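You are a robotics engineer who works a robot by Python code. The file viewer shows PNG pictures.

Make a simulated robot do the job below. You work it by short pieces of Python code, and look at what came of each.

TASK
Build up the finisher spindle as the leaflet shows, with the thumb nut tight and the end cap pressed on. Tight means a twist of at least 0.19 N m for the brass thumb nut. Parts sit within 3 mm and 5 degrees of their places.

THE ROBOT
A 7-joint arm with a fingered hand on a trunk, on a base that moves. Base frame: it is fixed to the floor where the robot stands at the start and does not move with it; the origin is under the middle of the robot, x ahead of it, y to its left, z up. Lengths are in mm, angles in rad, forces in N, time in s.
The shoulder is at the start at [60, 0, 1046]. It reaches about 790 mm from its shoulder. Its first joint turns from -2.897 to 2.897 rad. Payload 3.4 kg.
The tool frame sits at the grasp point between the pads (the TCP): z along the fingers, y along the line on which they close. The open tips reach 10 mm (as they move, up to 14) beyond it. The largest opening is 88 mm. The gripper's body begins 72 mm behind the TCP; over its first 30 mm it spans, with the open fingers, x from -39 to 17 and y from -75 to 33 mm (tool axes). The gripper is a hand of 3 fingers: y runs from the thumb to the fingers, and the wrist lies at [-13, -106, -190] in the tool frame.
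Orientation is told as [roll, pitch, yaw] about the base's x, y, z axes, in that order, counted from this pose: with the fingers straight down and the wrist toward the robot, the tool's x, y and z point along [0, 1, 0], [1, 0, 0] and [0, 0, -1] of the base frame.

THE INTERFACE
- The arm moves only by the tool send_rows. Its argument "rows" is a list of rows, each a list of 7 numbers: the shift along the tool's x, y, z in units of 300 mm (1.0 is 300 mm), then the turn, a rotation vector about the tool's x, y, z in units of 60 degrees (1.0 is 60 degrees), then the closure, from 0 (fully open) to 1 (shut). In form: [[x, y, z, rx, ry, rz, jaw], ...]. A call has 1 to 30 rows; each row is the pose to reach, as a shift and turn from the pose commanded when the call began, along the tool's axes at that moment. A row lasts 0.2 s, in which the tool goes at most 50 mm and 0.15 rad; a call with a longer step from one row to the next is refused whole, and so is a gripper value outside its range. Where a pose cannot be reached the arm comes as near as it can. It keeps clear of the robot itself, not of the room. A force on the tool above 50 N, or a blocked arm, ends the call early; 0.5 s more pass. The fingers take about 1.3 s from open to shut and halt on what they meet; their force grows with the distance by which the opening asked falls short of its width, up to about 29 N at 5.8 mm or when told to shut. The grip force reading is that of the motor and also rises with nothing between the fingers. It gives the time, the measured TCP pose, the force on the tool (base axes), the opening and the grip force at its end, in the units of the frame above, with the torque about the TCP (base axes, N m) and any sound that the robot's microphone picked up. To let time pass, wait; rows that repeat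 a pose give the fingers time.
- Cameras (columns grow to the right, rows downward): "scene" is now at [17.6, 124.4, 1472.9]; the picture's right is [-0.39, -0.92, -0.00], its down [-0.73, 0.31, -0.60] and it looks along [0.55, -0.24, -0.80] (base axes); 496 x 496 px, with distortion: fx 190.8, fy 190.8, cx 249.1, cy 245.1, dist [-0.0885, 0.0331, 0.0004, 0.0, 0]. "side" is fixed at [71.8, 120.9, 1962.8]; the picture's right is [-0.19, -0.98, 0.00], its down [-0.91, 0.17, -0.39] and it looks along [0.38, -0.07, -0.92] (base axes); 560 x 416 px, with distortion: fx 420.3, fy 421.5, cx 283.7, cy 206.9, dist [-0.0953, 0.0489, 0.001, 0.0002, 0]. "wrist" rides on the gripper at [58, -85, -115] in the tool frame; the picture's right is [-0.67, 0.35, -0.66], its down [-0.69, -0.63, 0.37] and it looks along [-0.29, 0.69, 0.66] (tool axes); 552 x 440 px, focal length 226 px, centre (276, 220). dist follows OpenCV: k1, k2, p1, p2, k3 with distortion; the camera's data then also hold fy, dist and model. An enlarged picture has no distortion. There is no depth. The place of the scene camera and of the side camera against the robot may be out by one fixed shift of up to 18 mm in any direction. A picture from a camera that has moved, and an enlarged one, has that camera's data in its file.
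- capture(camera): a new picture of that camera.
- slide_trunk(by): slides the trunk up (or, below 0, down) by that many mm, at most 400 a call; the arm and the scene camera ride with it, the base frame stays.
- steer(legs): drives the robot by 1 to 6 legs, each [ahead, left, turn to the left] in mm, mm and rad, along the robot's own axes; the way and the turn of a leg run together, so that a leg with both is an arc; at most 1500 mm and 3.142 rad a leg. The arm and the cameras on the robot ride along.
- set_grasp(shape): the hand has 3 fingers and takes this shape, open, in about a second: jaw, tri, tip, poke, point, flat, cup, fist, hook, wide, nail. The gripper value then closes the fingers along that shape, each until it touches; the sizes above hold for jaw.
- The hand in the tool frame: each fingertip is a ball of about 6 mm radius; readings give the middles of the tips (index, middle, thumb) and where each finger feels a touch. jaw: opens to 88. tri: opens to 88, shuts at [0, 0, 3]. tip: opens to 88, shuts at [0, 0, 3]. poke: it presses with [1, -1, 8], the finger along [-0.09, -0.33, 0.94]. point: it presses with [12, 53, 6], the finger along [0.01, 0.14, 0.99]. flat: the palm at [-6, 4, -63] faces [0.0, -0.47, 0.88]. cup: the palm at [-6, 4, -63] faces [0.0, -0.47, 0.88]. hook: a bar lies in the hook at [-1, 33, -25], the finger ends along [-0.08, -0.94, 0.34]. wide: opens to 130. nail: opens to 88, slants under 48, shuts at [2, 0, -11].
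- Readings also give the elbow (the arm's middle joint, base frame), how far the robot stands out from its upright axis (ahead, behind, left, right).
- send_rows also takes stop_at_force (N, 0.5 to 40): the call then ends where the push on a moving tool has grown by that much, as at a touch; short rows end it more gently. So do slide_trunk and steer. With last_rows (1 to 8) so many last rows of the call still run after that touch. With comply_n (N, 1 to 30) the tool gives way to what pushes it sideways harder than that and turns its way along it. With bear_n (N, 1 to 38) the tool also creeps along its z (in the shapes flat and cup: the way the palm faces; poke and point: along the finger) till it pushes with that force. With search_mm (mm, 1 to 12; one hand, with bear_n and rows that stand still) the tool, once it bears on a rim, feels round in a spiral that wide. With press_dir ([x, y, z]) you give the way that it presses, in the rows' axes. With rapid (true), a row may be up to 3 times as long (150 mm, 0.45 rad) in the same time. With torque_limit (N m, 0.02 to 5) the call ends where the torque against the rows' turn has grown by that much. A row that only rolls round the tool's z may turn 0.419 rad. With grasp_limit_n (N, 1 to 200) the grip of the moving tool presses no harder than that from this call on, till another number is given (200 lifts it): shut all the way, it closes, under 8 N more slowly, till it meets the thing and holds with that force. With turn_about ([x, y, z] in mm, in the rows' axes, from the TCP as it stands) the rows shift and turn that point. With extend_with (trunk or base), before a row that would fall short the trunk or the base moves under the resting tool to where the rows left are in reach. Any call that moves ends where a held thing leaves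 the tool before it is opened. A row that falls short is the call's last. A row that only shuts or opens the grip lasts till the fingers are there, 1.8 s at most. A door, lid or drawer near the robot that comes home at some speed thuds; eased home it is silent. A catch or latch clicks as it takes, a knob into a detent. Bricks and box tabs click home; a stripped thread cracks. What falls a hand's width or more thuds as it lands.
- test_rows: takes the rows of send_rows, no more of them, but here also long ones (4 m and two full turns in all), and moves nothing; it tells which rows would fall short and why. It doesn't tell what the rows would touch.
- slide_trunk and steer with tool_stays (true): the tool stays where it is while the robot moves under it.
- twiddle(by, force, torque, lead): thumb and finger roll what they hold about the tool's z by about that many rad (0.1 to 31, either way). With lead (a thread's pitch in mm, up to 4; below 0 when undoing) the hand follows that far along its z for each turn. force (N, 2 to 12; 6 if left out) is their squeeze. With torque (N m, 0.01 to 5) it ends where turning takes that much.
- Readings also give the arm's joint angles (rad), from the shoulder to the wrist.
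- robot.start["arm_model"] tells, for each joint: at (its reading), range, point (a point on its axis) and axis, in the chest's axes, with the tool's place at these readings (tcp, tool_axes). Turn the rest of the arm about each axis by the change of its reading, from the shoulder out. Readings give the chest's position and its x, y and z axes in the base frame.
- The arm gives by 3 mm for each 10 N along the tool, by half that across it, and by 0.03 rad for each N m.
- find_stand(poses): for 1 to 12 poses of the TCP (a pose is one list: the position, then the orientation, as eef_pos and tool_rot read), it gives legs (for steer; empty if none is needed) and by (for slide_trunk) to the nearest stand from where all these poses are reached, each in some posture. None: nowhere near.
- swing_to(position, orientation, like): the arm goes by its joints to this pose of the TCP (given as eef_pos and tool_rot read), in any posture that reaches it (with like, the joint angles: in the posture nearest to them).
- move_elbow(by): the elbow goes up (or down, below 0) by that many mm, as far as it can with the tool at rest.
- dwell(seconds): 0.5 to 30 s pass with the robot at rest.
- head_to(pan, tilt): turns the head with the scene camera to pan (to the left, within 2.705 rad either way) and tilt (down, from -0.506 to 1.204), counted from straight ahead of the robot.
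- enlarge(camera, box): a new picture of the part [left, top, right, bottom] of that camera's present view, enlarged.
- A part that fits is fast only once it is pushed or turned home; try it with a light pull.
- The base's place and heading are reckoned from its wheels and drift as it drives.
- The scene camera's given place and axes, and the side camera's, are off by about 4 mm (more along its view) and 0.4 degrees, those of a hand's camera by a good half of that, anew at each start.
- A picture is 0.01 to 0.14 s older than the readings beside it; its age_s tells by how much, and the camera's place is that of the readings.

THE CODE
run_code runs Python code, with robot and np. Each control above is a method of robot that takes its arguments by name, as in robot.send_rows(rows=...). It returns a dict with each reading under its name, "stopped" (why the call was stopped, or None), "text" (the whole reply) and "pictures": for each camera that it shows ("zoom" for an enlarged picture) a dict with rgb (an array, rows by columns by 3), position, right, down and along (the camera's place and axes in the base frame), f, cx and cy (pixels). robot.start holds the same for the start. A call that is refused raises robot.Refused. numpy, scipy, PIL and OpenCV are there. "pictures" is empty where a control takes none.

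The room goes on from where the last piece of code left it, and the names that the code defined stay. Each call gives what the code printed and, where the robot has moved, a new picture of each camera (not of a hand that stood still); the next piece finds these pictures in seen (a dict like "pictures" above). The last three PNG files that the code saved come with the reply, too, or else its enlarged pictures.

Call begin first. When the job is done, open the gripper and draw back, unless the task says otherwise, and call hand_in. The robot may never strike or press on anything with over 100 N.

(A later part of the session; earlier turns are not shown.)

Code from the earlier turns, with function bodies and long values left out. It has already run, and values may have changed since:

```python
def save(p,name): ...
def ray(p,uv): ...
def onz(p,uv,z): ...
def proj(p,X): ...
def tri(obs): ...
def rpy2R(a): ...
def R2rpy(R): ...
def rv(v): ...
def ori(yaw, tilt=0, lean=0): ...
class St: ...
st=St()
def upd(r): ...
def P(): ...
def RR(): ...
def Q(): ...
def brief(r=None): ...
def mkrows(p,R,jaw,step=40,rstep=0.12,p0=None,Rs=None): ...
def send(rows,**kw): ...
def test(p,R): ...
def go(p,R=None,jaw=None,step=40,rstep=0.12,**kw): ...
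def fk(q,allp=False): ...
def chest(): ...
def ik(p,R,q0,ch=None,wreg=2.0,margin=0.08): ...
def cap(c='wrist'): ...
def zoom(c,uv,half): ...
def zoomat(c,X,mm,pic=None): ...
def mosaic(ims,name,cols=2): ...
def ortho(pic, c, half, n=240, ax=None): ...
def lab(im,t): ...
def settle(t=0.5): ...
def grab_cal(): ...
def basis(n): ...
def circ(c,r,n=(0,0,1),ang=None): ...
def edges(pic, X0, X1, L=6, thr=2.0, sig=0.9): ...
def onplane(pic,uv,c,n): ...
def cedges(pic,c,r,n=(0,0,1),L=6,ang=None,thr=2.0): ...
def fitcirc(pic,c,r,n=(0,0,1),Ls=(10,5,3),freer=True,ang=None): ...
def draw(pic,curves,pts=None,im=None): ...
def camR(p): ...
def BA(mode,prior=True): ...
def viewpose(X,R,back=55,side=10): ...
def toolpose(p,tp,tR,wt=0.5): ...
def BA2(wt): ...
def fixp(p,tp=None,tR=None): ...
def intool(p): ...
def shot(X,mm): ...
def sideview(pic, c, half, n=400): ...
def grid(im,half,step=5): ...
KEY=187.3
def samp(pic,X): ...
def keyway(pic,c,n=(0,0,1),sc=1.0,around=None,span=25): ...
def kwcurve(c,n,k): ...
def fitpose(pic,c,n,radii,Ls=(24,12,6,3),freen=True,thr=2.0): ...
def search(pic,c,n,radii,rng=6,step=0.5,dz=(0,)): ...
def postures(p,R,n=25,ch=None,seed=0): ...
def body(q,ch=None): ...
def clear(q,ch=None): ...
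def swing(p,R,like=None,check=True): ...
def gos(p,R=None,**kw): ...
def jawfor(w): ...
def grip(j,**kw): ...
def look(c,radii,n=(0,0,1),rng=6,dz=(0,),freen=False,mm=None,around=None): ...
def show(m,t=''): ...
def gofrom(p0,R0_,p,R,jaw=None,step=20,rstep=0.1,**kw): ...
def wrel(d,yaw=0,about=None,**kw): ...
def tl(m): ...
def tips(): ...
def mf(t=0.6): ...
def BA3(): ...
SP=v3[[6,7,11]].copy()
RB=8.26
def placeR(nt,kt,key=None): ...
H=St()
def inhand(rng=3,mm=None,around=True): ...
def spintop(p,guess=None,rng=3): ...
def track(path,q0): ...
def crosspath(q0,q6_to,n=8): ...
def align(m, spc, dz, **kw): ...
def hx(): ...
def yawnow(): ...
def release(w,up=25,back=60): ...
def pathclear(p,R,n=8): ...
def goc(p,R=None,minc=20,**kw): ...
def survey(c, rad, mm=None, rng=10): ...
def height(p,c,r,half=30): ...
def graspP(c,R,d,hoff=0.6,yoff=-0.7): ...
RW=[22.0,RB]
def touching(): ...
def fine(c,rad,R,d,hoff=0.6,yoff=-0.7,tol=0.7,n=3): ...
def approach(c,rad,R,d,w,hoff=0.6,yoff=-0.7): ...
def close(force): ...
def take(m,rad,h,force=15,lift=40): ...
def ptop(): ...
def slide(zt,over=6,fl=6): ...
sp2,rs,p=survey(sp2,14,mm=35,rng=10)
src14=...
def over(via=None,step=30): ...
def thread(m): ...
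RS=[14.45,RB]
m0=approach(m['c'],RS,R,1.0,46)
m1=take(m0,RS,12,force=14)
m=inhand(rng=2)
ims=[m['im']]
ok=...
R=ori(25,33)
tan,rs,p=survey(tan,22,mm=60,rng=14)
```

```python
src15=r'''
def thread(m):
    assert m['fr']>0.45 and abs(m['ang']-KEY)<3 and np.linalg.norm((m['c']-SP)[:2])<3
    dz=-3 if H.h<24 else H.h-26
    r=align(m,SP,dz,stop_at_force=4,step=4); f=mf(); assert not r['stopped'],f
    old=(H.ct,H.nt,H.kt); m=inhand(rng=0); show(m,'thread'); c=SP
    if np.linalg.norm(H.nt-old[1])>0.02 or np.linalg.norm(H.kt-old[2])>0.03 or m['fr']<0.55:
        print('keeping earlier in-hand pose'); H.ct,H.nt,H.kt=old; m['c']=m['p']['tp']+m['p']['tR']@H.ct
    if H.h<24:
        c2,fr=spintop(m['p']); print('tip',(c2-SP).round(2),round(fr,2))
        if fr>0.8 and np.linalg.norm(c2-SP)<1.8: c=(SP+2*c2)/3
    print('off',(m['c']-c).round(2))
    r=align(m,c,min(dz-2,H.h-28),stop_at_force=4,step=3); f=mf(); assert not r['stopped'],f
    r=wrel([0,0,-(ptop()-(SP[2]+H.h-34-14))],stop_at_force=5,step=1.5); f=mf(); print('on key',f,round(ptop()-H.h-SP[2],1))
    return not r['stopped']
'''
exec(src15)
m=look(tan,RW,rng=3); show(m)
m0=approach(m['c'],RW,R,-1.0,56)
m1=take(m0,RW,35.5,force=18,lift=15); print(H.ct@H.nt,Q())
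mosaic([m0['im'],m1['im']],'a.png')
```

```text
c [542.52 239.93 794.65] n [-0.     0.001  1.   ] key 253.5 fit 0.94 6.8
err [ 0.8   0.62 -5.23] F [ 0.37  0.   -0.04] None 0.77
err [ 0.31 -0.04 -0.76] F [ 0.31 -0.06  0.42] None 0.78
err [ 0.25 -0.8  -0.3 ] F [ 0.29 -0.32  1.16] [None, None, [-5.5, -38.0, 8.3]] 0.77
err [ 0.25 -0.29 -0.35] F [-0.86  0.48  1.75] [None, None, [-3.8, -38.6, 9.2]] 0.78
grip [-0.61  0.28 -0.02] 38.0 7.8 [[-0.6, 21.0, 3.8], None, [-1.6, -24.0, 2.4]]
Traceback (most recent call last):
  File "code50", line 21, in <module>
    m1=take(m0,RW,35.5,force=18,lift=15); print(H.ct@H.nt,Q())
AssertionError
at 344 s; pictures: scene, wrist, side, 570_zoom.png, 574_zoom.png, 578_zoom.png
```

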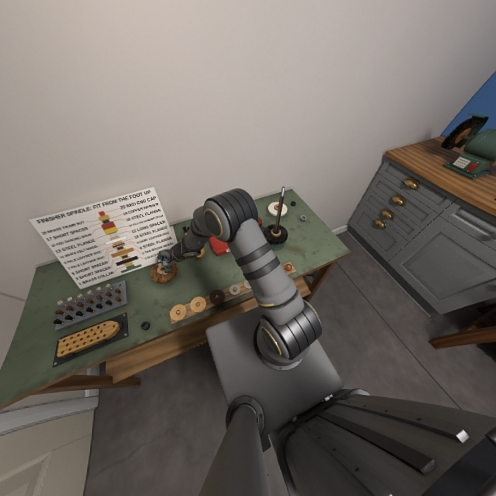

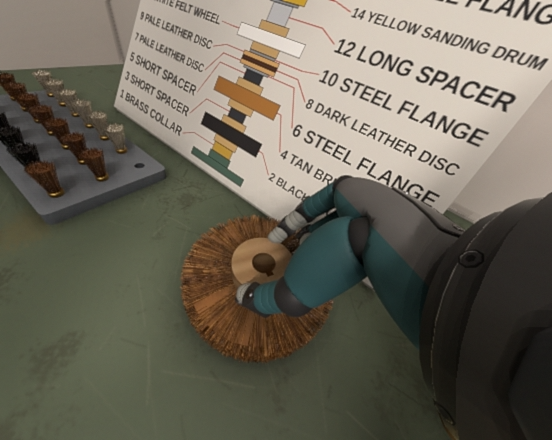

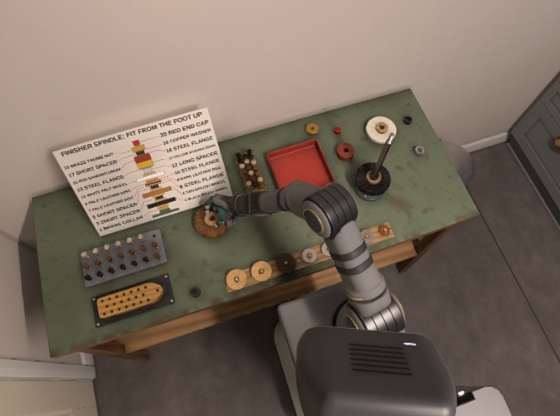

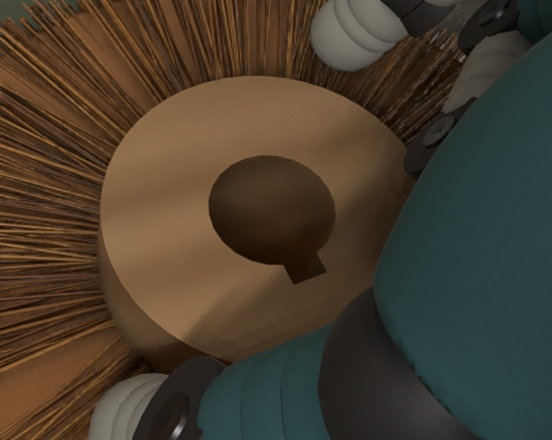

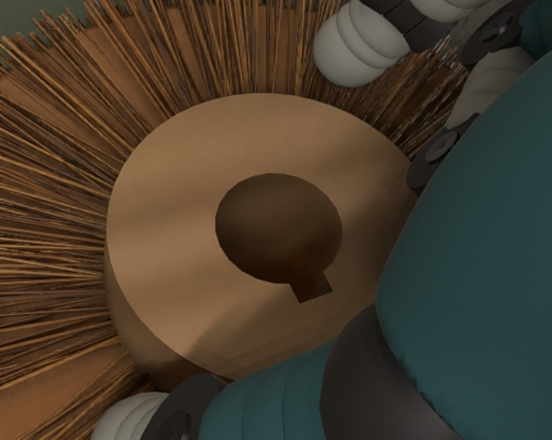

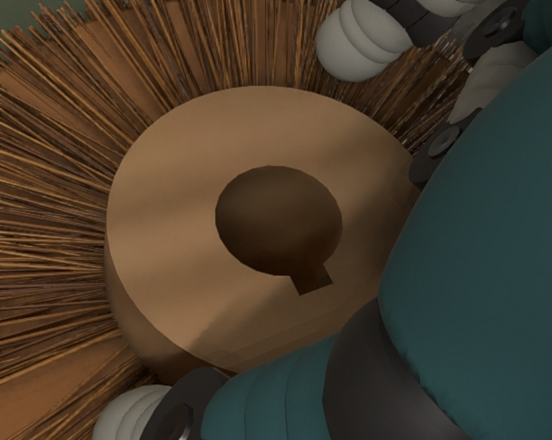

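```python
for i in range(4): f=mf(1.0); print(f,st.r['grasp_force'],st.r['width'],st.r['touch'])
m=inhand(); show(m); print(H.ct,H.ct@H.nt)
r=wrel([0,0,15],step=3,stop_at_force=8); print(mf(),st.r['width'],st.r.get('touch'))
for i in range(2): settle(2); m=inhand(); show(m); print(H.ct,H.ct@H.nt)
mosaic([m['im']],'a.png')
```

```text
[-0.67  0.18  0.08] 8.2 38.0 [[0.9, 21.8, 3.9], None, [-1.1, -23.1, 3.0]]
[-0.02  0.1   0.77] 7.9 38.0 [[0.0, 21.0, 2.8], None, [-1.5, -23.2, 3.0]]
[-0.38  0.15  0.31] 8.4 38.0 [[0.1, 21.8, 2.9], None, [-2.1, -23.2, 2.6]]
[-0.15  0.44  0.66] 8.2 38.0 [[0.3, 21.8, 3.2], None, [-1.0, -23.0, 2.9]]
 c [542.48 238.38 795.53] n [-0.002 -0.002  1.   ] key 253.8 fit 0.72 2.8
[-0.97280982 -0.17020383  2.73417609] -2.822131679255095
[-0.15 -0.43 -0.62] 28.4 [[0.0, 16.1, 2.7], None, [-5.7, -25.7, 8.7]]
 c [542.17 238.71 804.29] n [-0.002 -0.023  1.   ] key 229.3 fit 0.21 1.2
[-3.58870376 -0.90199601  7.24067637] -8.03150963506982
 c [538.92 237.93 807.61] n [-0.124 -0.094  0.988] key 205.1 fit 0.67 2.1
[-1.21343955 -4.17096403  4.82810491] -4.062984734996275
at 354 s; pictures: scene, wrist, side, a.png
```

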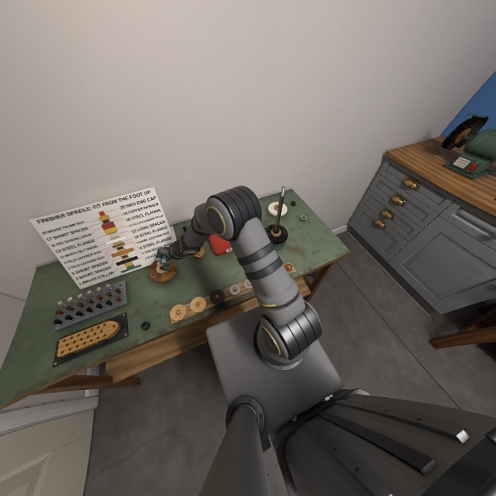

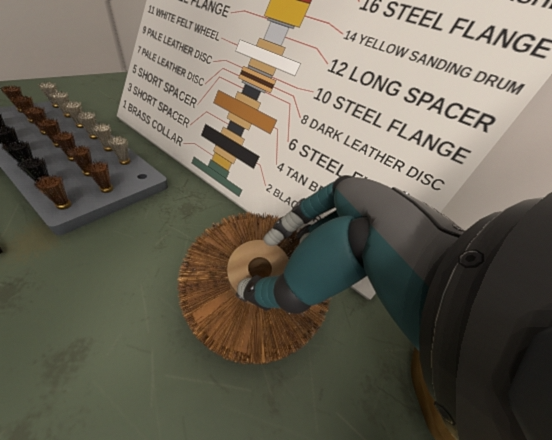

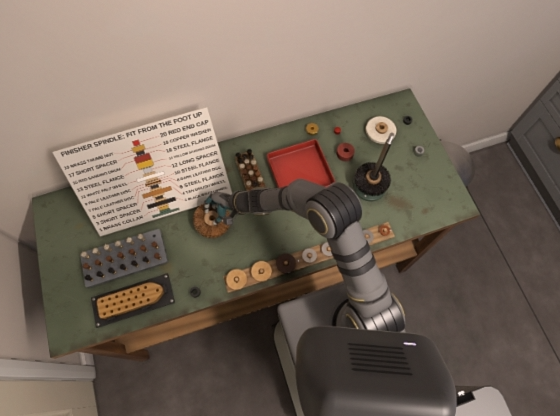

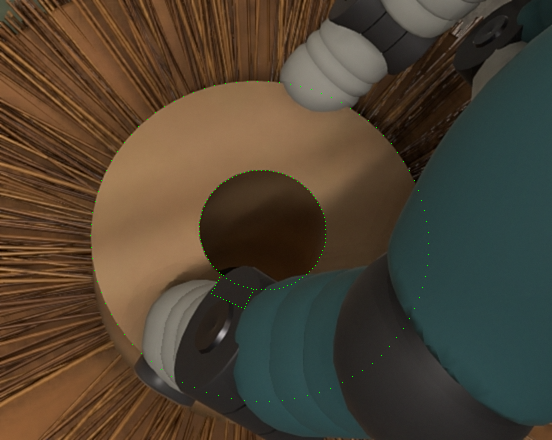

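```python
r=wrel([0,0,-14],step=1.5,stop_at_force=2.5); print(mf(),P(),st.r.get('touch'))
grip(jawfor(56)); settle(1.0); brief(); print(tips())
wrel([0,0,5]); settle()
m=look(tan,RW,rng=7); show(m)
m=fine(m['c'],RW,R,-4.0,yoff=0.0)
grip(jawfor(52)); settle(); print(tips(),st.r['width'],st.r.get('touch'))
r=wrel([0,0,-4.5],step=0.6,stop_at_force=3); f=mf(); print(f,st.r.get('touch'),tips())
m0=look(m['c'],RW,rng=2); show(m0); ct,nt,kt=tl(m0); print(ct,ct@nt)
mosaic([m0['im']],'a.png')
```

```text
stopped: stopped in row 10: the force on the tool changed by as much as was asked; the commanded pose now lies on the row's line, as far along as the tool got
[0.21 0.33 0.26] [543.5 239.  801.1] [[0.5, 16.2, 3.8], None, [-0.5, -25.7, 8.6]]
t 360.1 p [543.6, 238.8, 801.0] rot [0.578, 0.0, 0.44] F [0.6, -0.8, 0.2] T [-0.01, -0.03, 0.01] w 56.3 g 0.0 
[[ -0.2  34.2   3.2]
 [ -6.2  -3.1 -39.8]
 [  0.2 -34.5   1.1]]
 c [541.22 240.19 795.25] n [ 0.001 -0.     1.   ] key 250.4 fit 0.78 6.0
err [-1.56  1.58 -7.16] F [ 0.01 -0.39  0.09] None 0.77
err [-0.91  0.42 -1.02] F [ 0.07 -0.07 -0.07] None 0.79
err [ 0.52  0.44 -0.52] F [ 0.3  -0.08  0.05] None 0.78
err [-0.2  -0.64  0.48] F [-0.34 -0.09 -0.4 ] None 0.77
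[[ -0.3  31.5   2.8]
 [ -6.2  -3.1 -39.8]
 [ -0.6 -32.9   3.7]] 51.3 None
stopped: stopped in row 7: the force on the tool changed by as much as was asked; the commanded pose now lies on the row's line, as far along as the tool got
[0.2  0.16 2.74] [[-4.2, 34.3, 8.6], None, [-4.8, -34.9, 9.1]] [[ -1.5  32.2   3.2]
 [ -6.2  -3.1 -39.8]
 [ -0.8 -32.5   3.5]]
 c [540.84 240.08 795.33] n [-0.001  0.     1.   ] key 250.3 fit 0.76 5.7
[-1.22611256 -0.3220088   1.31387607] -1.770238025105056
at 370 s; pictures: scene, wrist, side, a.png
```

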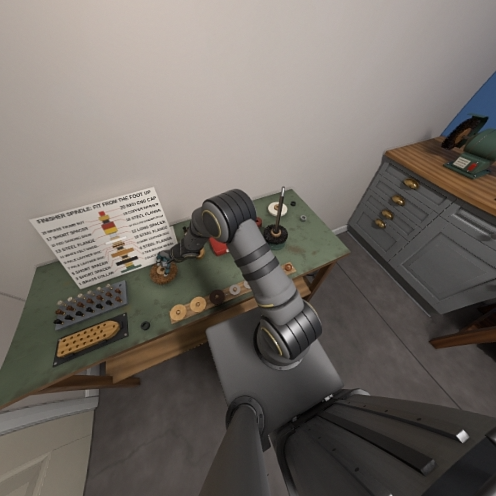

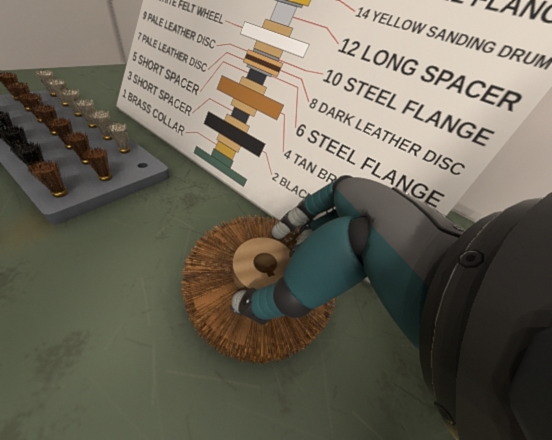

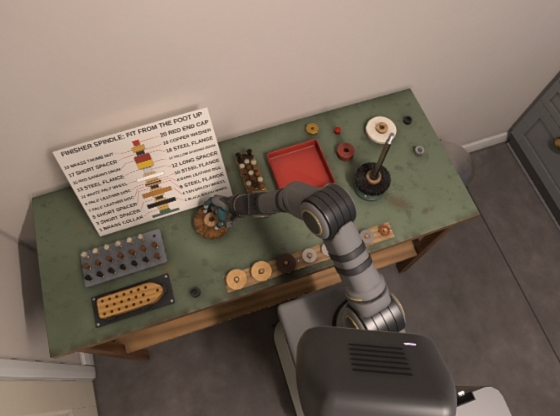

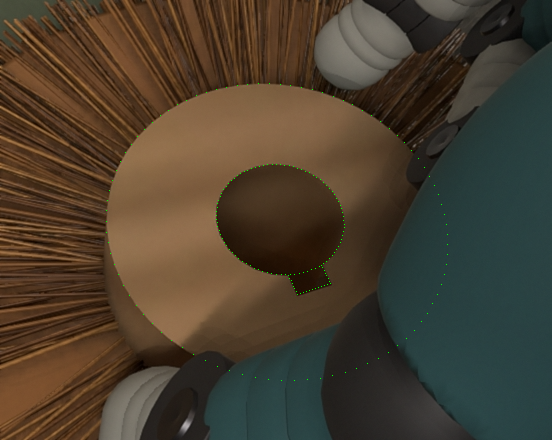

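```python
H.ct,H.nt,H.kt=ct,nt,kt
grip(1.0,grasp_limit_n=3)
for i in range(5):
    f=mf(0.8); print(f,st.r['grasp_force'],st.r['width'],st.r.get('touch'),tips()[[0,2]].tolist())
    if st.r['grasp_force']>2.2: break
wrel([0,0,-1.0]); f=mf(); print(f,st.r['grasp_force'],st.r['width'],st.r.get('touch'),tips()[[0,2]].tolist())
close(18); print(tips()[[0,2]].tolist())
m=inhand(); show(m); print(H.ct,H.ct@H.nt)
r=wrel([0,0,10],step=2,stop_at_force=10); print(mf(),st.r['width'],st.r['grasp_force'],st.r.get('touch'),tips()[[0,2]].tolist())
for i in range(2): settle(2); m=inhand(); show(m); print(H.ct,H.ct@H.nt)
mosaic([m['im']],'a.png')
```

```text
[0.28 0.31 1.13] 3.1 41.1 [[0.3, 21.4, 4.0], None, [-1.3, -26.4, 4.0]] [[-0.3, 24.6, 2.3], [0.9, -28.2, 1.6]]
[-0.09  0.34  0.73] 2.9 40.1 [[-0.9, 22.5, 5.1], None, [-0.8, -23.4, 3.4]] [[-0.3, 24.6, 2.3], [0.9, -28.2, 1.6]]
grip [0.27 0.38 1.73] 38.0 7.6 [[-0.2, 20.8, 3.5], None, [-0.2, -23.9, 3.5]]
[[-0.5, 23.9, 2.5], [0.8, -26.9, 1.7]]
 c [540.68 240.11 794.87] n [0.003 0.001 1.   ] key 251.0 fit 0.74 2.8
[-0.58765334 -0.71663205  1.6599182 ] -1.7135488753470005
[ 0.17 -0.14 -1.01] 35.8 17.8 [[0.4, 20.7, 3.1], None, [-0.1, -23.3, 2.2]] [[0.4, 23.5, 2.9], [0.2, -27.4, 2.3]]
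 c [540.75 241.35 803.74] n [ 0.006 -0.007  1.   ] key 251.5 fit 0.71 2.9
[-0.46436619 -0.42697511  1.710578  ] -1.69214816234313
 c [540.73 241.39 803.78] n [ 0.007 -0.007  1.   ] key 251.5 fit 0.71 2.9
[-0.45101244 -0.45048088  1.67957948] -1.6595821437421931
at 383 s; pictures: scene, wrist, side, a.png
```

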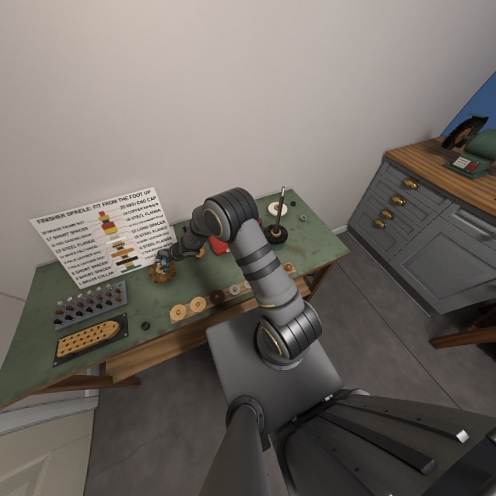

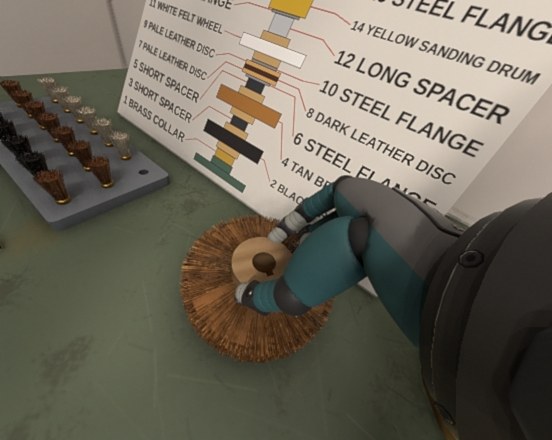

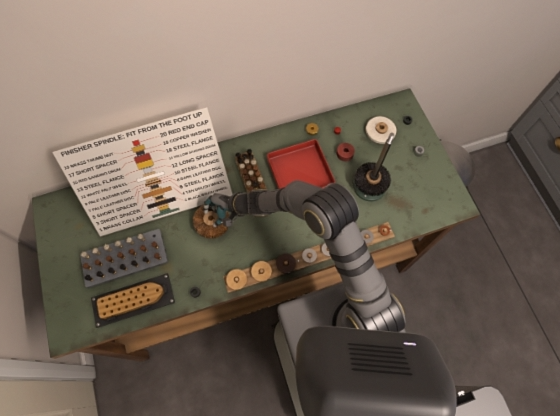

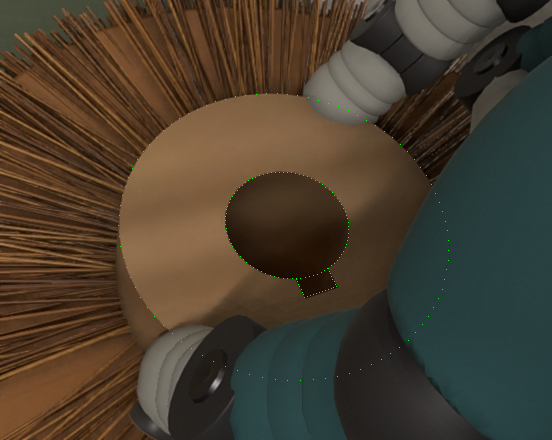

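```python
goc([500,200,850],RR(),step=15); print(st.r['touch'])
goc([480,0,880],ori(15,33),step=20,rstep=0.05); print(st.r['touch'],Q())
m=over([([490,-90,1130],ori(-15,33))],step=20)
mosaic([m['im']],'a.png')
```

```text
[[-0.2, 21.1, 2.7], None, [1.0, -23.6, 1.6]]
[[-0.1, 20.7, 2.8], None, [0.9, -23.1, 1.5]] [ 0.225  0.178 -0.031  2.466  1.6    0.688 -1.618]
place rpy [ 32.5  -0.1 -39. ]
[ 0.532 -0.49   0.059  2.192  0.724  0.88  -0.209]
over c [ 570.77 -261.97 1122.57] n [-0.001 -0.013  1.   ] key 188.1 fit 0.71 3.0
[ 0.67  -0.086 -0.049  1.852  0.614  0.721 -0.052] [-0.73 -0.37  1.55] [ 0.535  0.001 -0.844]
near c [ 569.16 -259.89 1103.81] n [-0.001  0.005  1.   ] key 187.2 fit 0.7 3.1
[-1.630e+00  2.000e-02  4.151e+01]
at 396 s; pictures: scene, wrist, side, a.png
```

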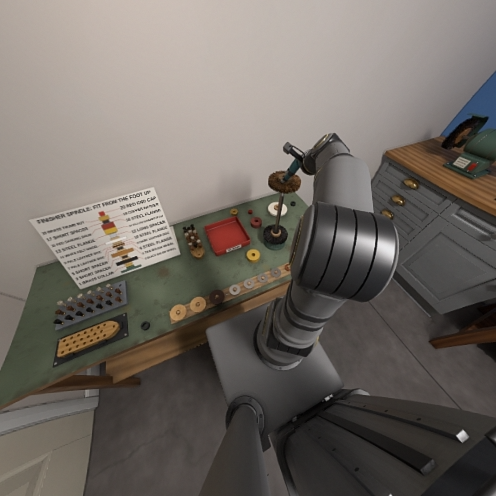

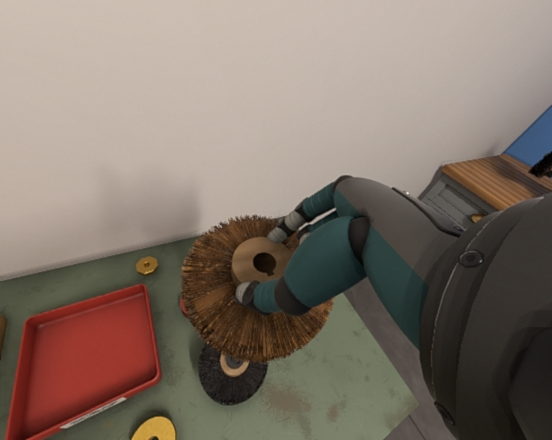

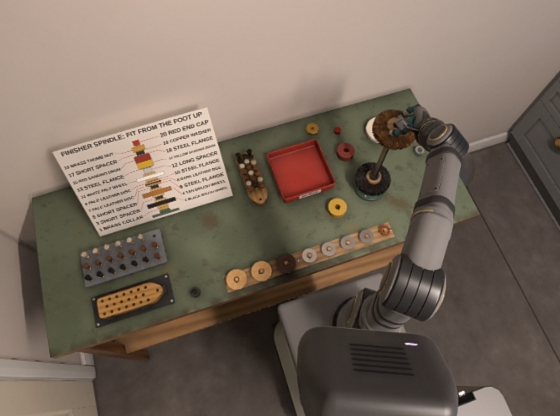

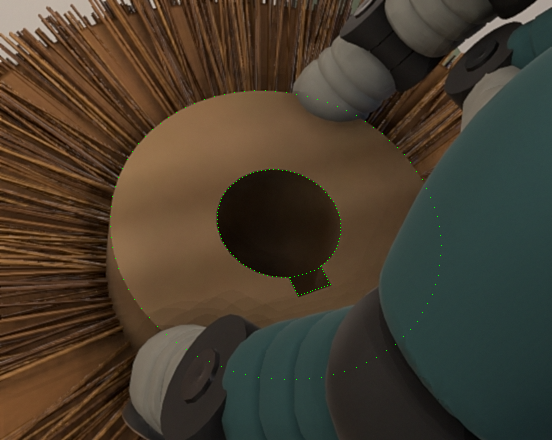

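```python
ok=thread(m)
m=inhand(rng=2); show(m); ims=[m['im']]
if ok:
    ok=slide(877.3); ims.append(zoom('wrist',(255,265),90))
mosaic(ims,'a.png')
```

```text
thread c [ 572.44 -258.87 1070.84] n [-0.001 -0.011  1.   ] key 186.8 fit 0.72 1.9
off [1.66 1.05 8.53]
on key [ 0.6   0.19 -0.65] -48.4
 c [ 569.66 -260.89 1049.56] n [-0.029 -0.03   0.999] key 187.7 fit 0.57 2.1
[1.82 1.97 0.02] 995.1 [[0.1, 21.5, 2.6], None, [0.5, -23.9, 2.6]] [ 1.1   0.42 -0.63]
[ 0.16  0.17 -0.75] 940.0 [[0.9, 21.3, 3.2], None, [0.8, -23.2, 1.8]] [ 1.54  0.37 -1.09]
[ 0.11  0.89 -0.74] 885.4 [[-0.6, 20.8, 2.1], None, [0.5, -22.7, 1.9]] [ 1.96  0.4  -1.56]
stopped: stopped in row 10: the force on the tool changed by as much as was asked; the commanded pose now lies on the row's line, as far along as the tool got
seat [-0.29  0.16  1.36] 877.4 [[-0.1, 20.6, 3.0], None, [0.8, -22.2, 2.8]]
at 417 s; pictures: scene, wrist, side, a.png
```

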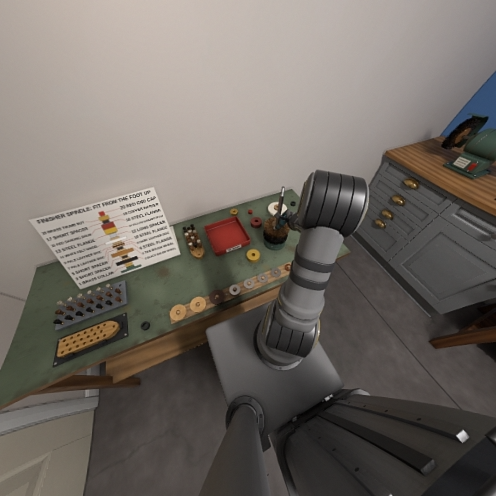

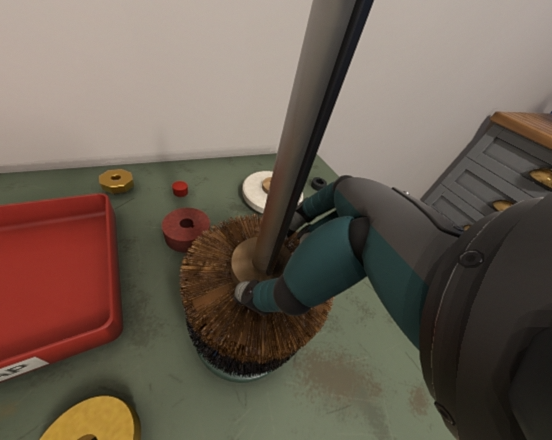

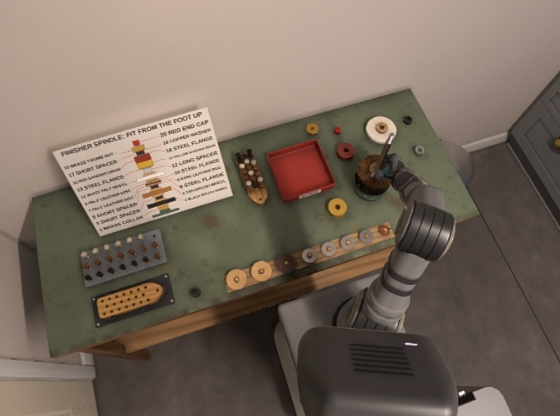

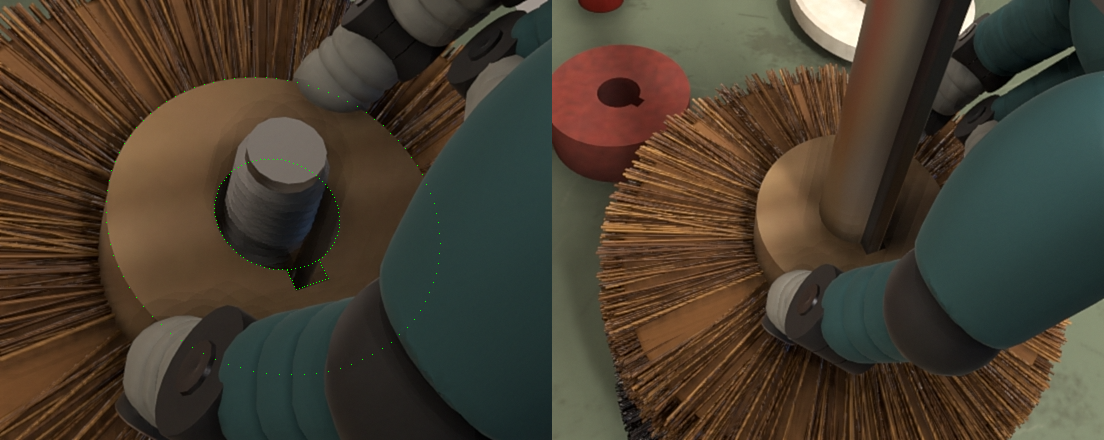

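```python
release(60,up=25,back=70)
sp1=np.array([345,322,772.])
goc([470,-280,960],ori(-20,33)); goc([480,-80,960],ori(0,33)); print(Q())
for y in [-60,-52]:
    print(y)
    for m_,q,el in postures(sp1,ori(y,33),30):
        if q[5]>0: print('   ',round(m_,2),q.round(2),el.round())
for y in [32,40]:
    print(y)
    for m_,q,el in postures(SP+[0,0,40],ori(y,33),12)[:3]: print('   ',round(m_,2),q.round(2),el.round())
```

```text
t 419.4 p [570.6, -259.9, 879.1] rot [0.556, -0.004, -0.688] F [-0.2, 0.3, -0.2] T [0.01, 0.04, -0.02] w 59.3 g 0.0 
[ 0.599 -0.145  0.091  2.491  1.271  0.731 -1.171]
-60
    0.52 [-2.1   1.52 -1.17  1.45  0.54  1.06  2.48] [  19.  125. 1041.]
    0.23 [-1.94  1.27 -0.83  1.45  0.04  0.99  2.78] [  55.  137. 1098.]
    0.16 [-0.92  1.16  0.63  1.45 -1.37  1.5  -2.84] [ 262.  124. 1121.]
    0.16 [-0.88  1.18  0.68  1.45 -1.41  1.53 -2.84] [ 269.  122. 1116.]
    0.12 [-1.06  1.08  0.41  1.45 -1.2   1.38 -2.88] [ 232.  130. 1136.]
    0.09 [-1.14  1.06  0.3   1.45 -1.1   1.32 -2.91] [ 216.  133. 1142.]
    0.08 [-1.18  1.05  0.24  1.45 -1.06  1.29 -2.92] [ 208.  134. 1143.]
    0.08 [-1.18  1.05  0.24  1.45 -1.06  1.29 -2.92] [ 208.  134. 1143.]
    0.08 [-1.82  1.17 -0.65  1.45 -0.2   0.99  2.92] [  80.  140. 1119.]
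    0.08 [-1.82  1.17 -0.65  1.45 -0.2   0.99  2.92] [  80.  140. 1119.]
    0.08 [-1.82  1.17 -0.65  1.45 -0.2   0.99  2.92] [  80.  140. 1119.]
    0.08 [-1.82  1.17 -0.65  1.45 -0.2   0.99  2.92] [  80.  140. 1119.]
    0.08 [-1.82  1.17 -0.65  1.45 -0.2   0.99  2.92] [  80.  140. 1119.]
    0.08 [ 1.11 -1.39  2.14  1.45  0.29  1.01  2.62] [  34.  132. 1072.]
-52
    0.56 [-2.17  1.5  -1.15  1.57  0.54  0.9   2.38] [   4.  116. 1047.]
    0.35 [-2.03  1.28 -0.91  1.57  0.11  0.83  2.65] [  34.  127. 1097.]
    0.14 [-0.87  1.11  0.64  1.57 -1.47  1.44 -2.86] [ 269.  116. 1132.]
    0.11 [-1.05  1.02  0.4   1.57 -1.28  1.28 -2.89] [ 232.  124. 1151.]
    0.14 [-0.82  1.15  0.72  1.57 -1.53  1.49 -2.86] [ 280.  113. 1124.]
    0.08 [-1.14  1.    0.28  1.57 -1.19  1.22 -2.92] [ 214.  127. 1156.]
    0.08 [-1.16  0.99  0.26  1.57 -1.18  1.21 -2.92] [ 211.  127. 1157.]
    0.08 [-1.16  0.99  0.26  1.57 -1.18  1.21 -2.92] [ 211.  127. 1157.]
    0.08 [-1.85  1.11 -0.63  1.57 -0.32  0.85  2.92] [  76.  133. 1133.]
    0.08 [-1.85  1.11 -0.63  1.57 -0.32  0.85  2.92] [  76.  133. 1133.]
    0.08 [-1.85  1.11 -0.63  1.57 -0.32  0.85  2.92] [  76.  133. 1133.]
    0.08 [-1.85  1.11 -0.63  1.57 -0.32  0.85  2.92] [  76.  133. 1133.]
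    0.1 [ 1.05 -1.36  2.13  1.57  0.29  0.85  2.53] [  20.  123. 1078.]
32
    0.36 [ 1.17  0.77  0.77  0.92  0.33  1.65 -0.77] [ 271. -261. 1212.]
    0.38 [ 1.26  0.86  1.05  0.92  0.11  1.63 -0.67] [ 265. -279. 1199.]
    0.38 [ 1.28  0.89  1.13  0.92  0.05  1.63 -0.64] [ 263. -283. 1194.]
40
    0.19 [ 1.05  0.88  0.76  0.71  0.28  1.82 -0.81] [ 299. -261. 1188.]
    0.18 [ 1.02  0.86  0.66  0.71  0.35  1.82 -0.83] [ 301. -257. 1191.]
    0.14 [ 0.9   0.81  0.31  0.71  0.6   1.87 -0.91] [ 309. -242. 1198.]
at 427 s; pictures: scene, wrist, side
```

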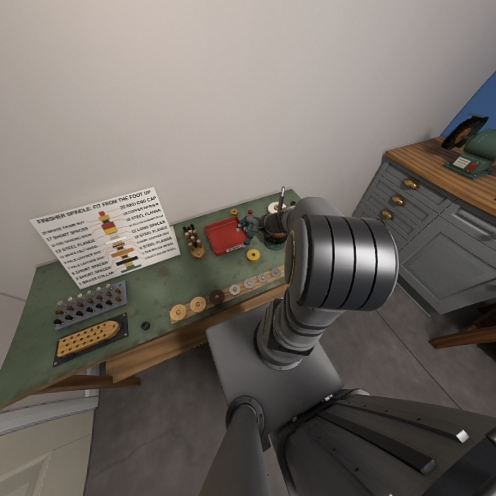

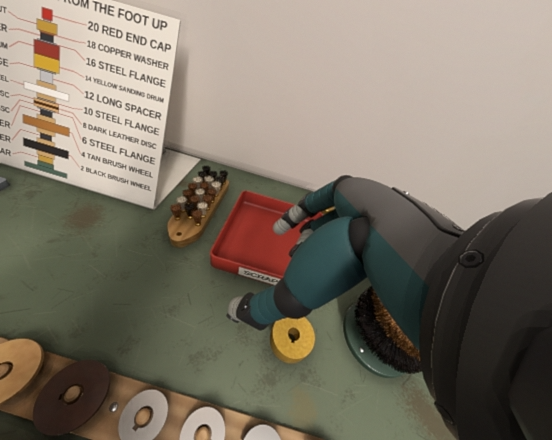

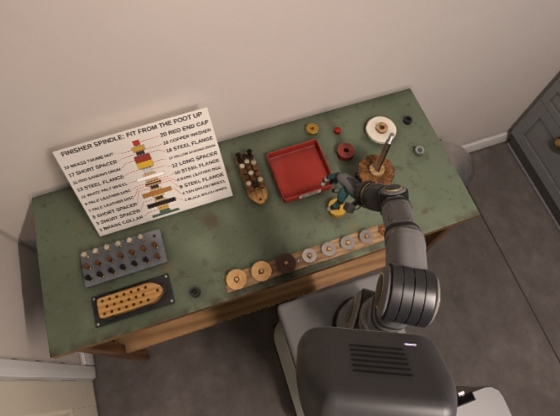

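```python
c,C=chest()
for dz in [-150,-220]:
    ch=(c+[0,0,dz],C); q=np.array([0,0.3,0,2.0,1.0,0.5,-0.8])
    for p,y in [([450,100,960+dz],0),([400,250,880],-10),([360,320,850],-30),([345,322,830],-58),([345,322,772],-58)]:
        q,e=ik(p,ori(y,33),q,ch,wreg=3); print(dz,p,y,q.round(2),round(e,1),clear(q,ch))
```

```text
-150 [450, 100, 810] 0 [-0.06 -0.21  0.22  2.49  1.1   0.24 -0.41] 21.4 (259, 138, 63)
-150 [400, 250, 880] -10 [ 0.63 -0.9   1.23  2.22  0.98  0.57  0.65] 0.2 (373, 205, 67)
-150 [360, 320, 850] -30 [ 0.77 -1.35  1.37  1.87  0.87  0.96  1.41] 0.1 (373, 234, 67)
-150 [345, 322, 830] -58 [ 0.93 -1.39  1.47  1.52  0.61  1.36  2.05] 0.1 (373, 260, 67)
-150 [345, 322, 772] -58 [ 0.92 -1.39  1.64  1.56  0.57  1.24  2.17] 0.0 (373, 248, 19)
-220 [450, 100, 740] 0 [-0.06 -0.21  0.22  2.49  1.1   0.24 -0.41] 21.4 (259, 129, -6)
-220 [400, 250, 880] -10 [ 0.62 -0.89  1.07  2.06  0.83  0.77  0.72] 0.2 (373, 205, -2)
-220 [360, 320, 850] -30 [ 0.81 -1.26  1.24  1.75  0.78  1.09  1.37] 0.1 (373, 234, -2)
-220 [345, 322, 830] -58 [ 1.   -1.39  1.27  1.4   0.67  1.52  1.91] 0.1 (373, 260, -2)
-220 [345, 322, 772] -58 [ 0.94 -1.39  1.44  1.5   0.62  1.39  2.02] 0.0 (373, 248, -2)
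at 427 s; pictures: none, as the robot has not moved
```

```python
for dz in [-130,-200]:
    ch=(c+[0,0,dz],C)
    for p in [[345,322,772],[345,322,900]]:
        print(dz,p)
        for m_,q,el in [o for o in postures(p,ori(-58,33),30,ch) if o[1][5]>0][:4]: print('   ',round(m_,2),q.round(2),el.round())
```

```text
-130 [345, 322, 772]
    0.61 [-2.17  1.19 -1.26  1.57  0.28  1.13  2.39] [  15.  105. 1000.]
    0.31 [-1.99  0.9  -0.89  1.57 -0.18  1.11  2.69] [  62.  100. 1056.]
    0.32 [ 0.99 -1.15  1.92  1.57  0.23  1.12  2.43] [  19.  105. 1008.]
    0.26 [ 0.97 -1.2   1.87  1.57  0.3   1.13  2.37] [ 13. 106. 996.]
-130 [345, 322, 900]
    0.48 [ 0.95 -0.99  1.73  1.44  0.14  1.34  2.27] [  29.   85. 1051.]
    0.46 [ 0.95 -1.    1.71  1.44  0.16  1.35  2.25] [  27.   86. 1048.]
    0.45 [ 0.95 -1.01  1.7   1.44  0.18  1.35  2.24] [  26.   87. 1046.]
    0.28 [-1.75  0.53 -0.53  1.44 -0.56  1.44  2.72] [ 122.   55. 1121.]
-200 [345, 322, 772]
    0.45 [ 0.97 -1.01  1.85  1.52  0.13  1.23  2.37] [ 27.  91. 971.]
    0.42 [ 0.96 -1.05  1.82  1.52  0.17  1.23  2.34] [ 23.  92. 965.]
    0.39 [ 0.95 -1.08  1.79  1.52  0.21  1.24  2.32] [ 19.  93. 959.]
    0.27 [-1.88  0.67 -0.71  1.52 -0.42  1.28  2.74] [  97.   73. 1030.]
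-200 [345, 322, 900]
    0.51 [ 1.03 -0.8   1.82  1.27 -0.06  1.49  2.28] [  59.   71. 1018.]
    0.51 [ 1.   -0.92  1.66  1.27  0.11  1.5   2.18] [ 44.  82. 997.]
    0.4 [-1.69  0.47 -0.47  1.27 -0.61  1.61  2.61] [ 132.   45. 1060.]
    0.5 [ 0.99 -0.96  1.61  1.27  0.16  1.5   2.14] [ 41.  85. 990.]
at 427 s; pictures: none, as the robot has not moved
```

```python
goc([430,200,960],ori(15,33)); print(Q())
R=ori(-62,33)
ps=[o for o in postures([340,320,900],R,30) if o[1][5]<0]
for m_,q,el in ps[:3]: print(round(m_,2),q.round(2),el.round())
swing([340,320,900],R,like=ps[0][1]); print(Q())
goc(viewpose(sp1,R,back=60,side=8),R,jaw=jawfor(46)); settle(); print(Q(),clear(Q()))
sp1,rs,p=survey(sp1,14.4,mm=35,rng=12)
mosaic([draw(p,[circ(sp1,rs),circ(sp1,RB)]),height(p,sp1,rs)],'a.png')
```

```text
Traceback (most recent call last):
  File "code59", line 2, in <module>
    goc([430,200,960],ori(15,33)); print(Q())
    ~~~^^^^^^^^^^^^^^^^^^^^^^^^^^
Exception: would fall short: row 3, 4 (row 3: joint 4 at its end (1 is at the shoulder); short by 24.0 mm and 0.017 rad; another posture of the arm reaches the last pose; with extend_with the robot looks for a place from which the rows are in reach)
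fingertips at the last pose, as now bent (base frame): [[465.0, 209.0, 959.0], [434.0, 171.0, 990.0], [394.0, 190.0, 960.0]]
at 427 s; pictures: scene, wrist, side
```

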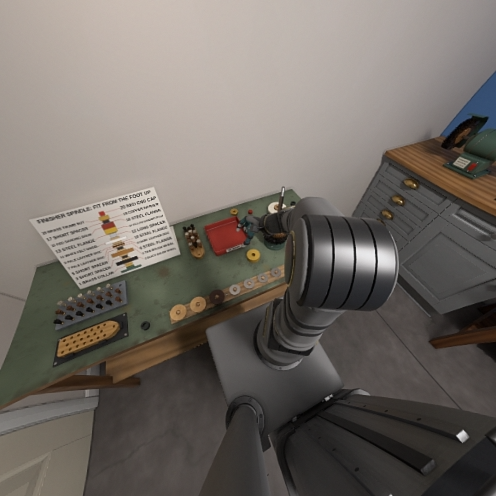

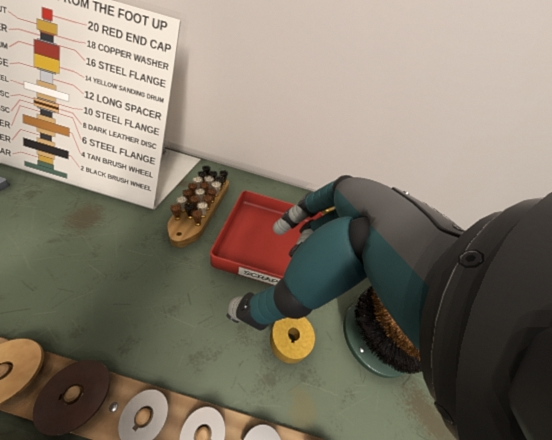

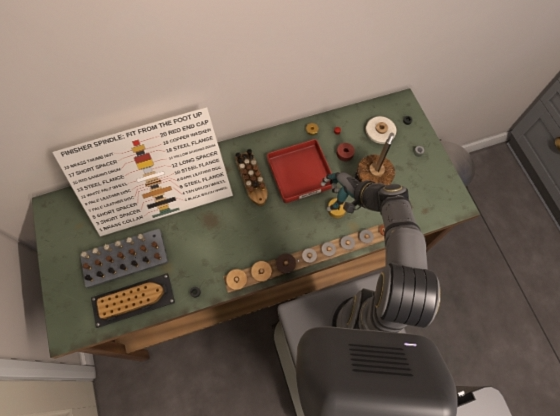

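```python
goc([540,30,960],ori(15,33)); goc([470,240,960],ori(25,33)); print(Q())
R=ori(-62,33)
ps=[o for o in postures([340,320,920],R,30) if o[1][5]<0]
for m_,q,el in ps[:3]: print(round(m_,2),q.round(2),el.round())
swing([340,320,920],R,like=ps[0][1]); print(Q())
goc(viewpose(sp1,R,back=60,side=8),R,jaw=jawfor(46)); settle(); print(Q(),clear(Q()))
sp1,rs,p=survey(sp1,14.4,mm=35,rng=12)
mosaic([draw(p,[circ(sp1,rs),circ(sp1,RB)]),height(p,sp1,rs)],'a.png')
```

```text
[ 0.017  0.185  0.543  2.129  1.269  0.258 -0.798]
0.52 [-1.17  0.69  0.27  1.51  2.22 -1.48  0.02] [ 196.   86. 1222.]
0.48 [-1.39  0.67 -0.03  1.51  2.38 -1.4  -0.06] [ 164.   88. 1224.]
0.45 [-1.43  0.68 -0.09  1.51  2.41 -1.38 -0.08] [ 158.   89. 1224.]
swing [-1.17  0.69  0.27  1.51  2.22 -1.48  0.02] 0.0 clear [314 152 167]
[-1.136  0.691  0.314  1.518  2.199 -1.499  0.026]
[-1.213  1.009  0.298  1.339  2.142 -1.443  0.157] (374, 283, 63)
bore [340.4 317.6 772. ] 8.23 0.99 outer 14.38 0.96 => centre [340.7 317.2 771.3] R 14.44
at 435 s; pictures: scene, wrist, side, a.png
```

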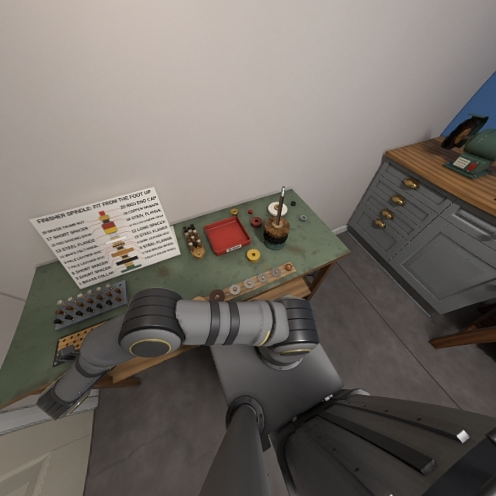

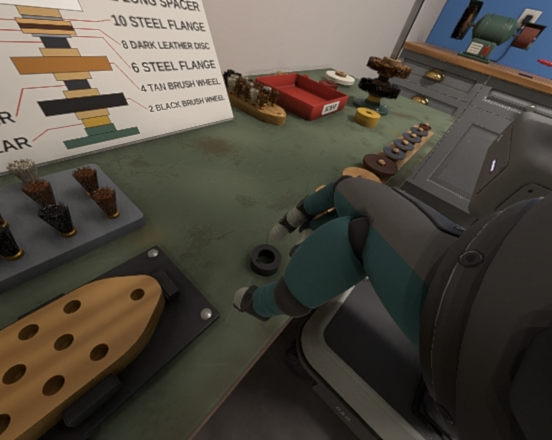

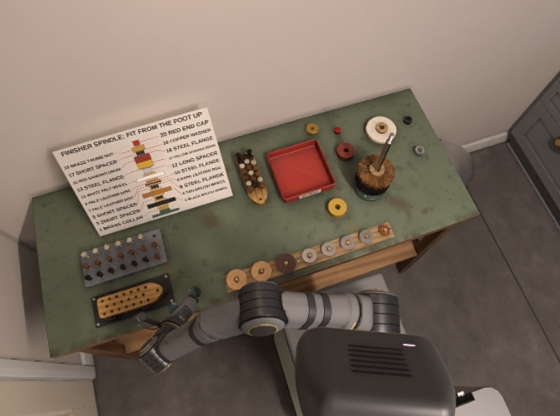

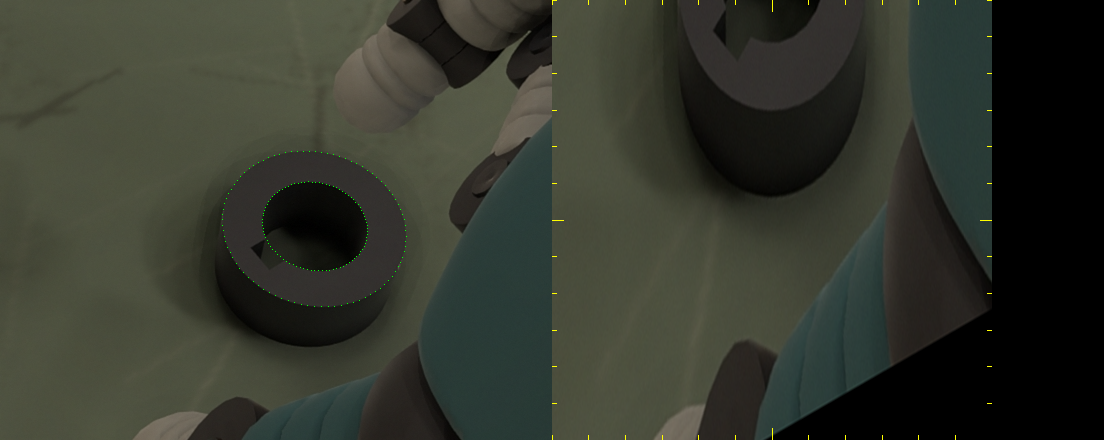

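```python
m=look(sp1,RS,rng=3); show(m)
m0=approach(m['c'],RS,R,1.0,46)
m1=take(m0,RS,12,force=14)
goc([380,290,1000],ori(-50,33)); print(Q())
goc([560,110,1020],ori(-27,33)); print(Q())
goc([580,90,1010],ori(-25,33)); print(Q())
path=crosspath(Q(),0.3,10); R_=RR(); p_=P()
for p,q in path[::3]: print(p.round(),q.round(2),clear(q))
mosaic([m0['im'],m1['im']],'a.png')
```

```text
c [340.81 317.08 771.1 ] n [0.    0.001 1.   ] key 89.3 fit 0.92 5.3
err [ 0.    0.81 -3.1 ] F [0.23 0.16 0.02] None 0.88
err [ 0.43  0.3  -0.69] F [-0.35  0.01 -0.18] None 0.87
err [ 0.04 -0.17 -0.07] F [-0.18 -0.09  0.46] None 0.89
grip [-0.18 -0.14  0.03] 24.9 13.8 [[0.9, 12.2, 3.0], None, [-0.4, -14.3, 1.8]]
closed c [341.41 316.47 773.03] n [-0.022  0.01   1.   ] key 91.6 fit 0.73 2.3
[ 0.91 -0.51 -1.22] [ 0.527 -0.021 -0.85 ]
[-0.19 -0.29 -0.29] 24.9 [[0.3, 12.1, 3.1], None, [0.6, -14.9, 1.8]]
held c [342.59 317.52 811.6 ] n [-0.027 -0.006  1.   ] key 90.2 fit 0.74 2.6
[ 1.35 -0.56 -1.19] [ 0.517 -0.009 -0.856]
[-0.965  0.351  0.36   1.752  2.155 -1.347 -0.257]
[-0.461 -0.049 -0.038  2.154  2.234 -0.37  -1.185]
[-0.415  0.003 -0.105  2.143  2.349 -0.243 -1.374]
[588.  76. 999.] [-0.39  0.02 -0.13  2.16  2.35 -0.19 -1.4 ] (244, 178, 217)
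[601.  34. 968.] [-0.33  0.09 -0.21  2.2   2.34 -0.03 -1.47] (197, 197, 214)
[605.  -6. 935.] [-0.28  0.17 -0.29  2.24  2.34  0.14 -1.54] (158, 218, 182)
[599. -42. 904.] [-0.25  0.25 -0.39  2.28  2.34  0.3  -1.6 ] (125, 240, 150)
at 450 s; pictures: scene, wrist, side, a.png
```

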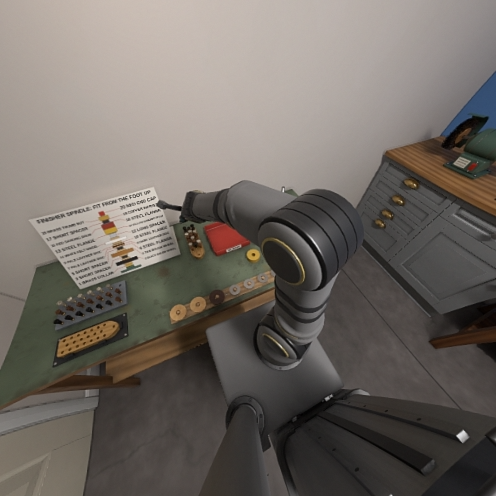

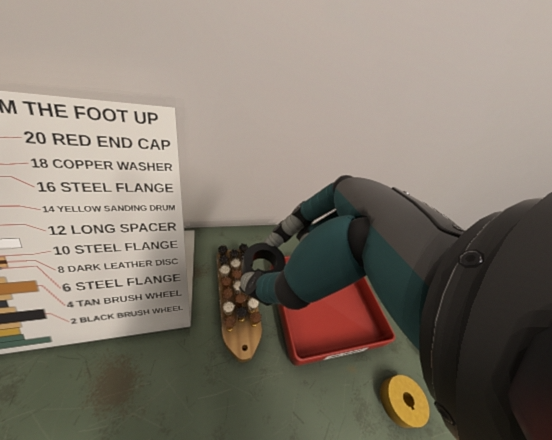

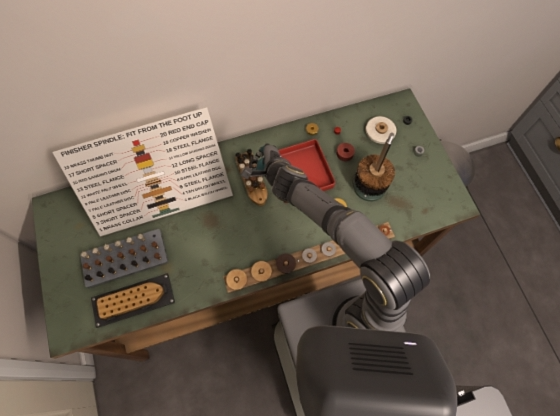

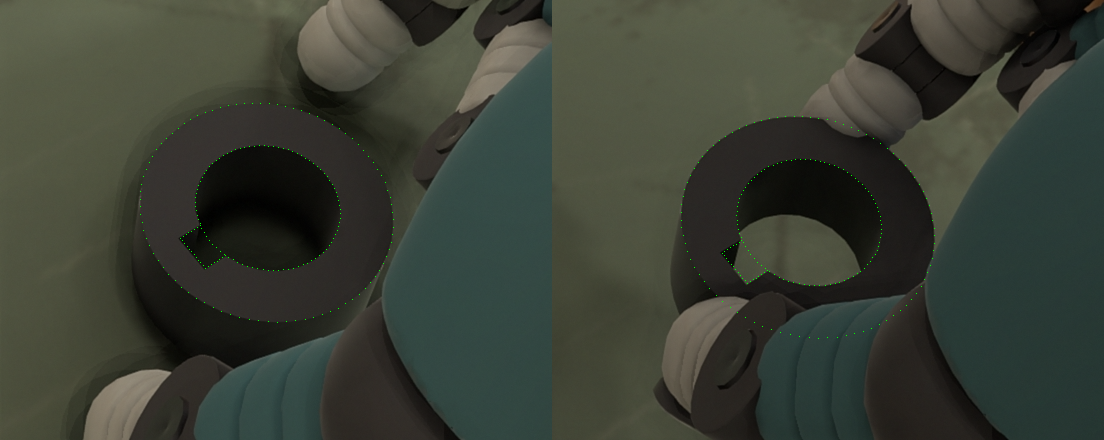

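```python
rows=[list(R_.T@(p-p_)/300)+[0,0,0,1.0] for p,q in path]
r=send(rows); brief(); print(Q(),clear(Q())); assert Q()[5]>0.15
goc([590,-30,950],ori(-5,33)); print(Q())
upd(robot.slide_trunk(by=60)); print(P(),st.r['chest position'])
m=over([([570,-40,1130],ori(10,33))])
mosaic([m['im']],'a.png')
```

```text
t 452.0 p [597.9, -42.5, 903.2] rot [0.582, 0.001, -0.435] F [-0.3, -0.8, 0.1] T [0.0, 0.01, 0.0] w 24.7 g 14.1 
[-0.175  0.244 -0.311  2.279  2.363  0.29  -1.634] (124, 240, 152)
[ 0.021  0.175 -0.209  2.157  1.412  0.496 -1.009]
[ 590.8  -30.9 1009.3] [90.9, -108.0, 1102.0]
place rpy [31.2  0.5 34.6]
[ 0.051  0.017 -0.271  1.913  0.908  0.918 -0.646]
over c [ 573.86 -262.09 1098.38] n [-0.003 -0.002  1.   ] key 188.8 fit 0.71 2.3
[ 0.571  0.724 -0.374  1.065  0.993  1.745 -1.206] [ 0.81 -0.43 -1.56] [ 0.518 -0.002 -0.856]
near c [ 569.26 -259.34 1080.99] n [-0.006  0.001  1.   ] key 186.5 fit 0.69 2.0
[-1.53  0.58 18.68]
at 461 s; pictures: scene, wrist, side, a.png
```

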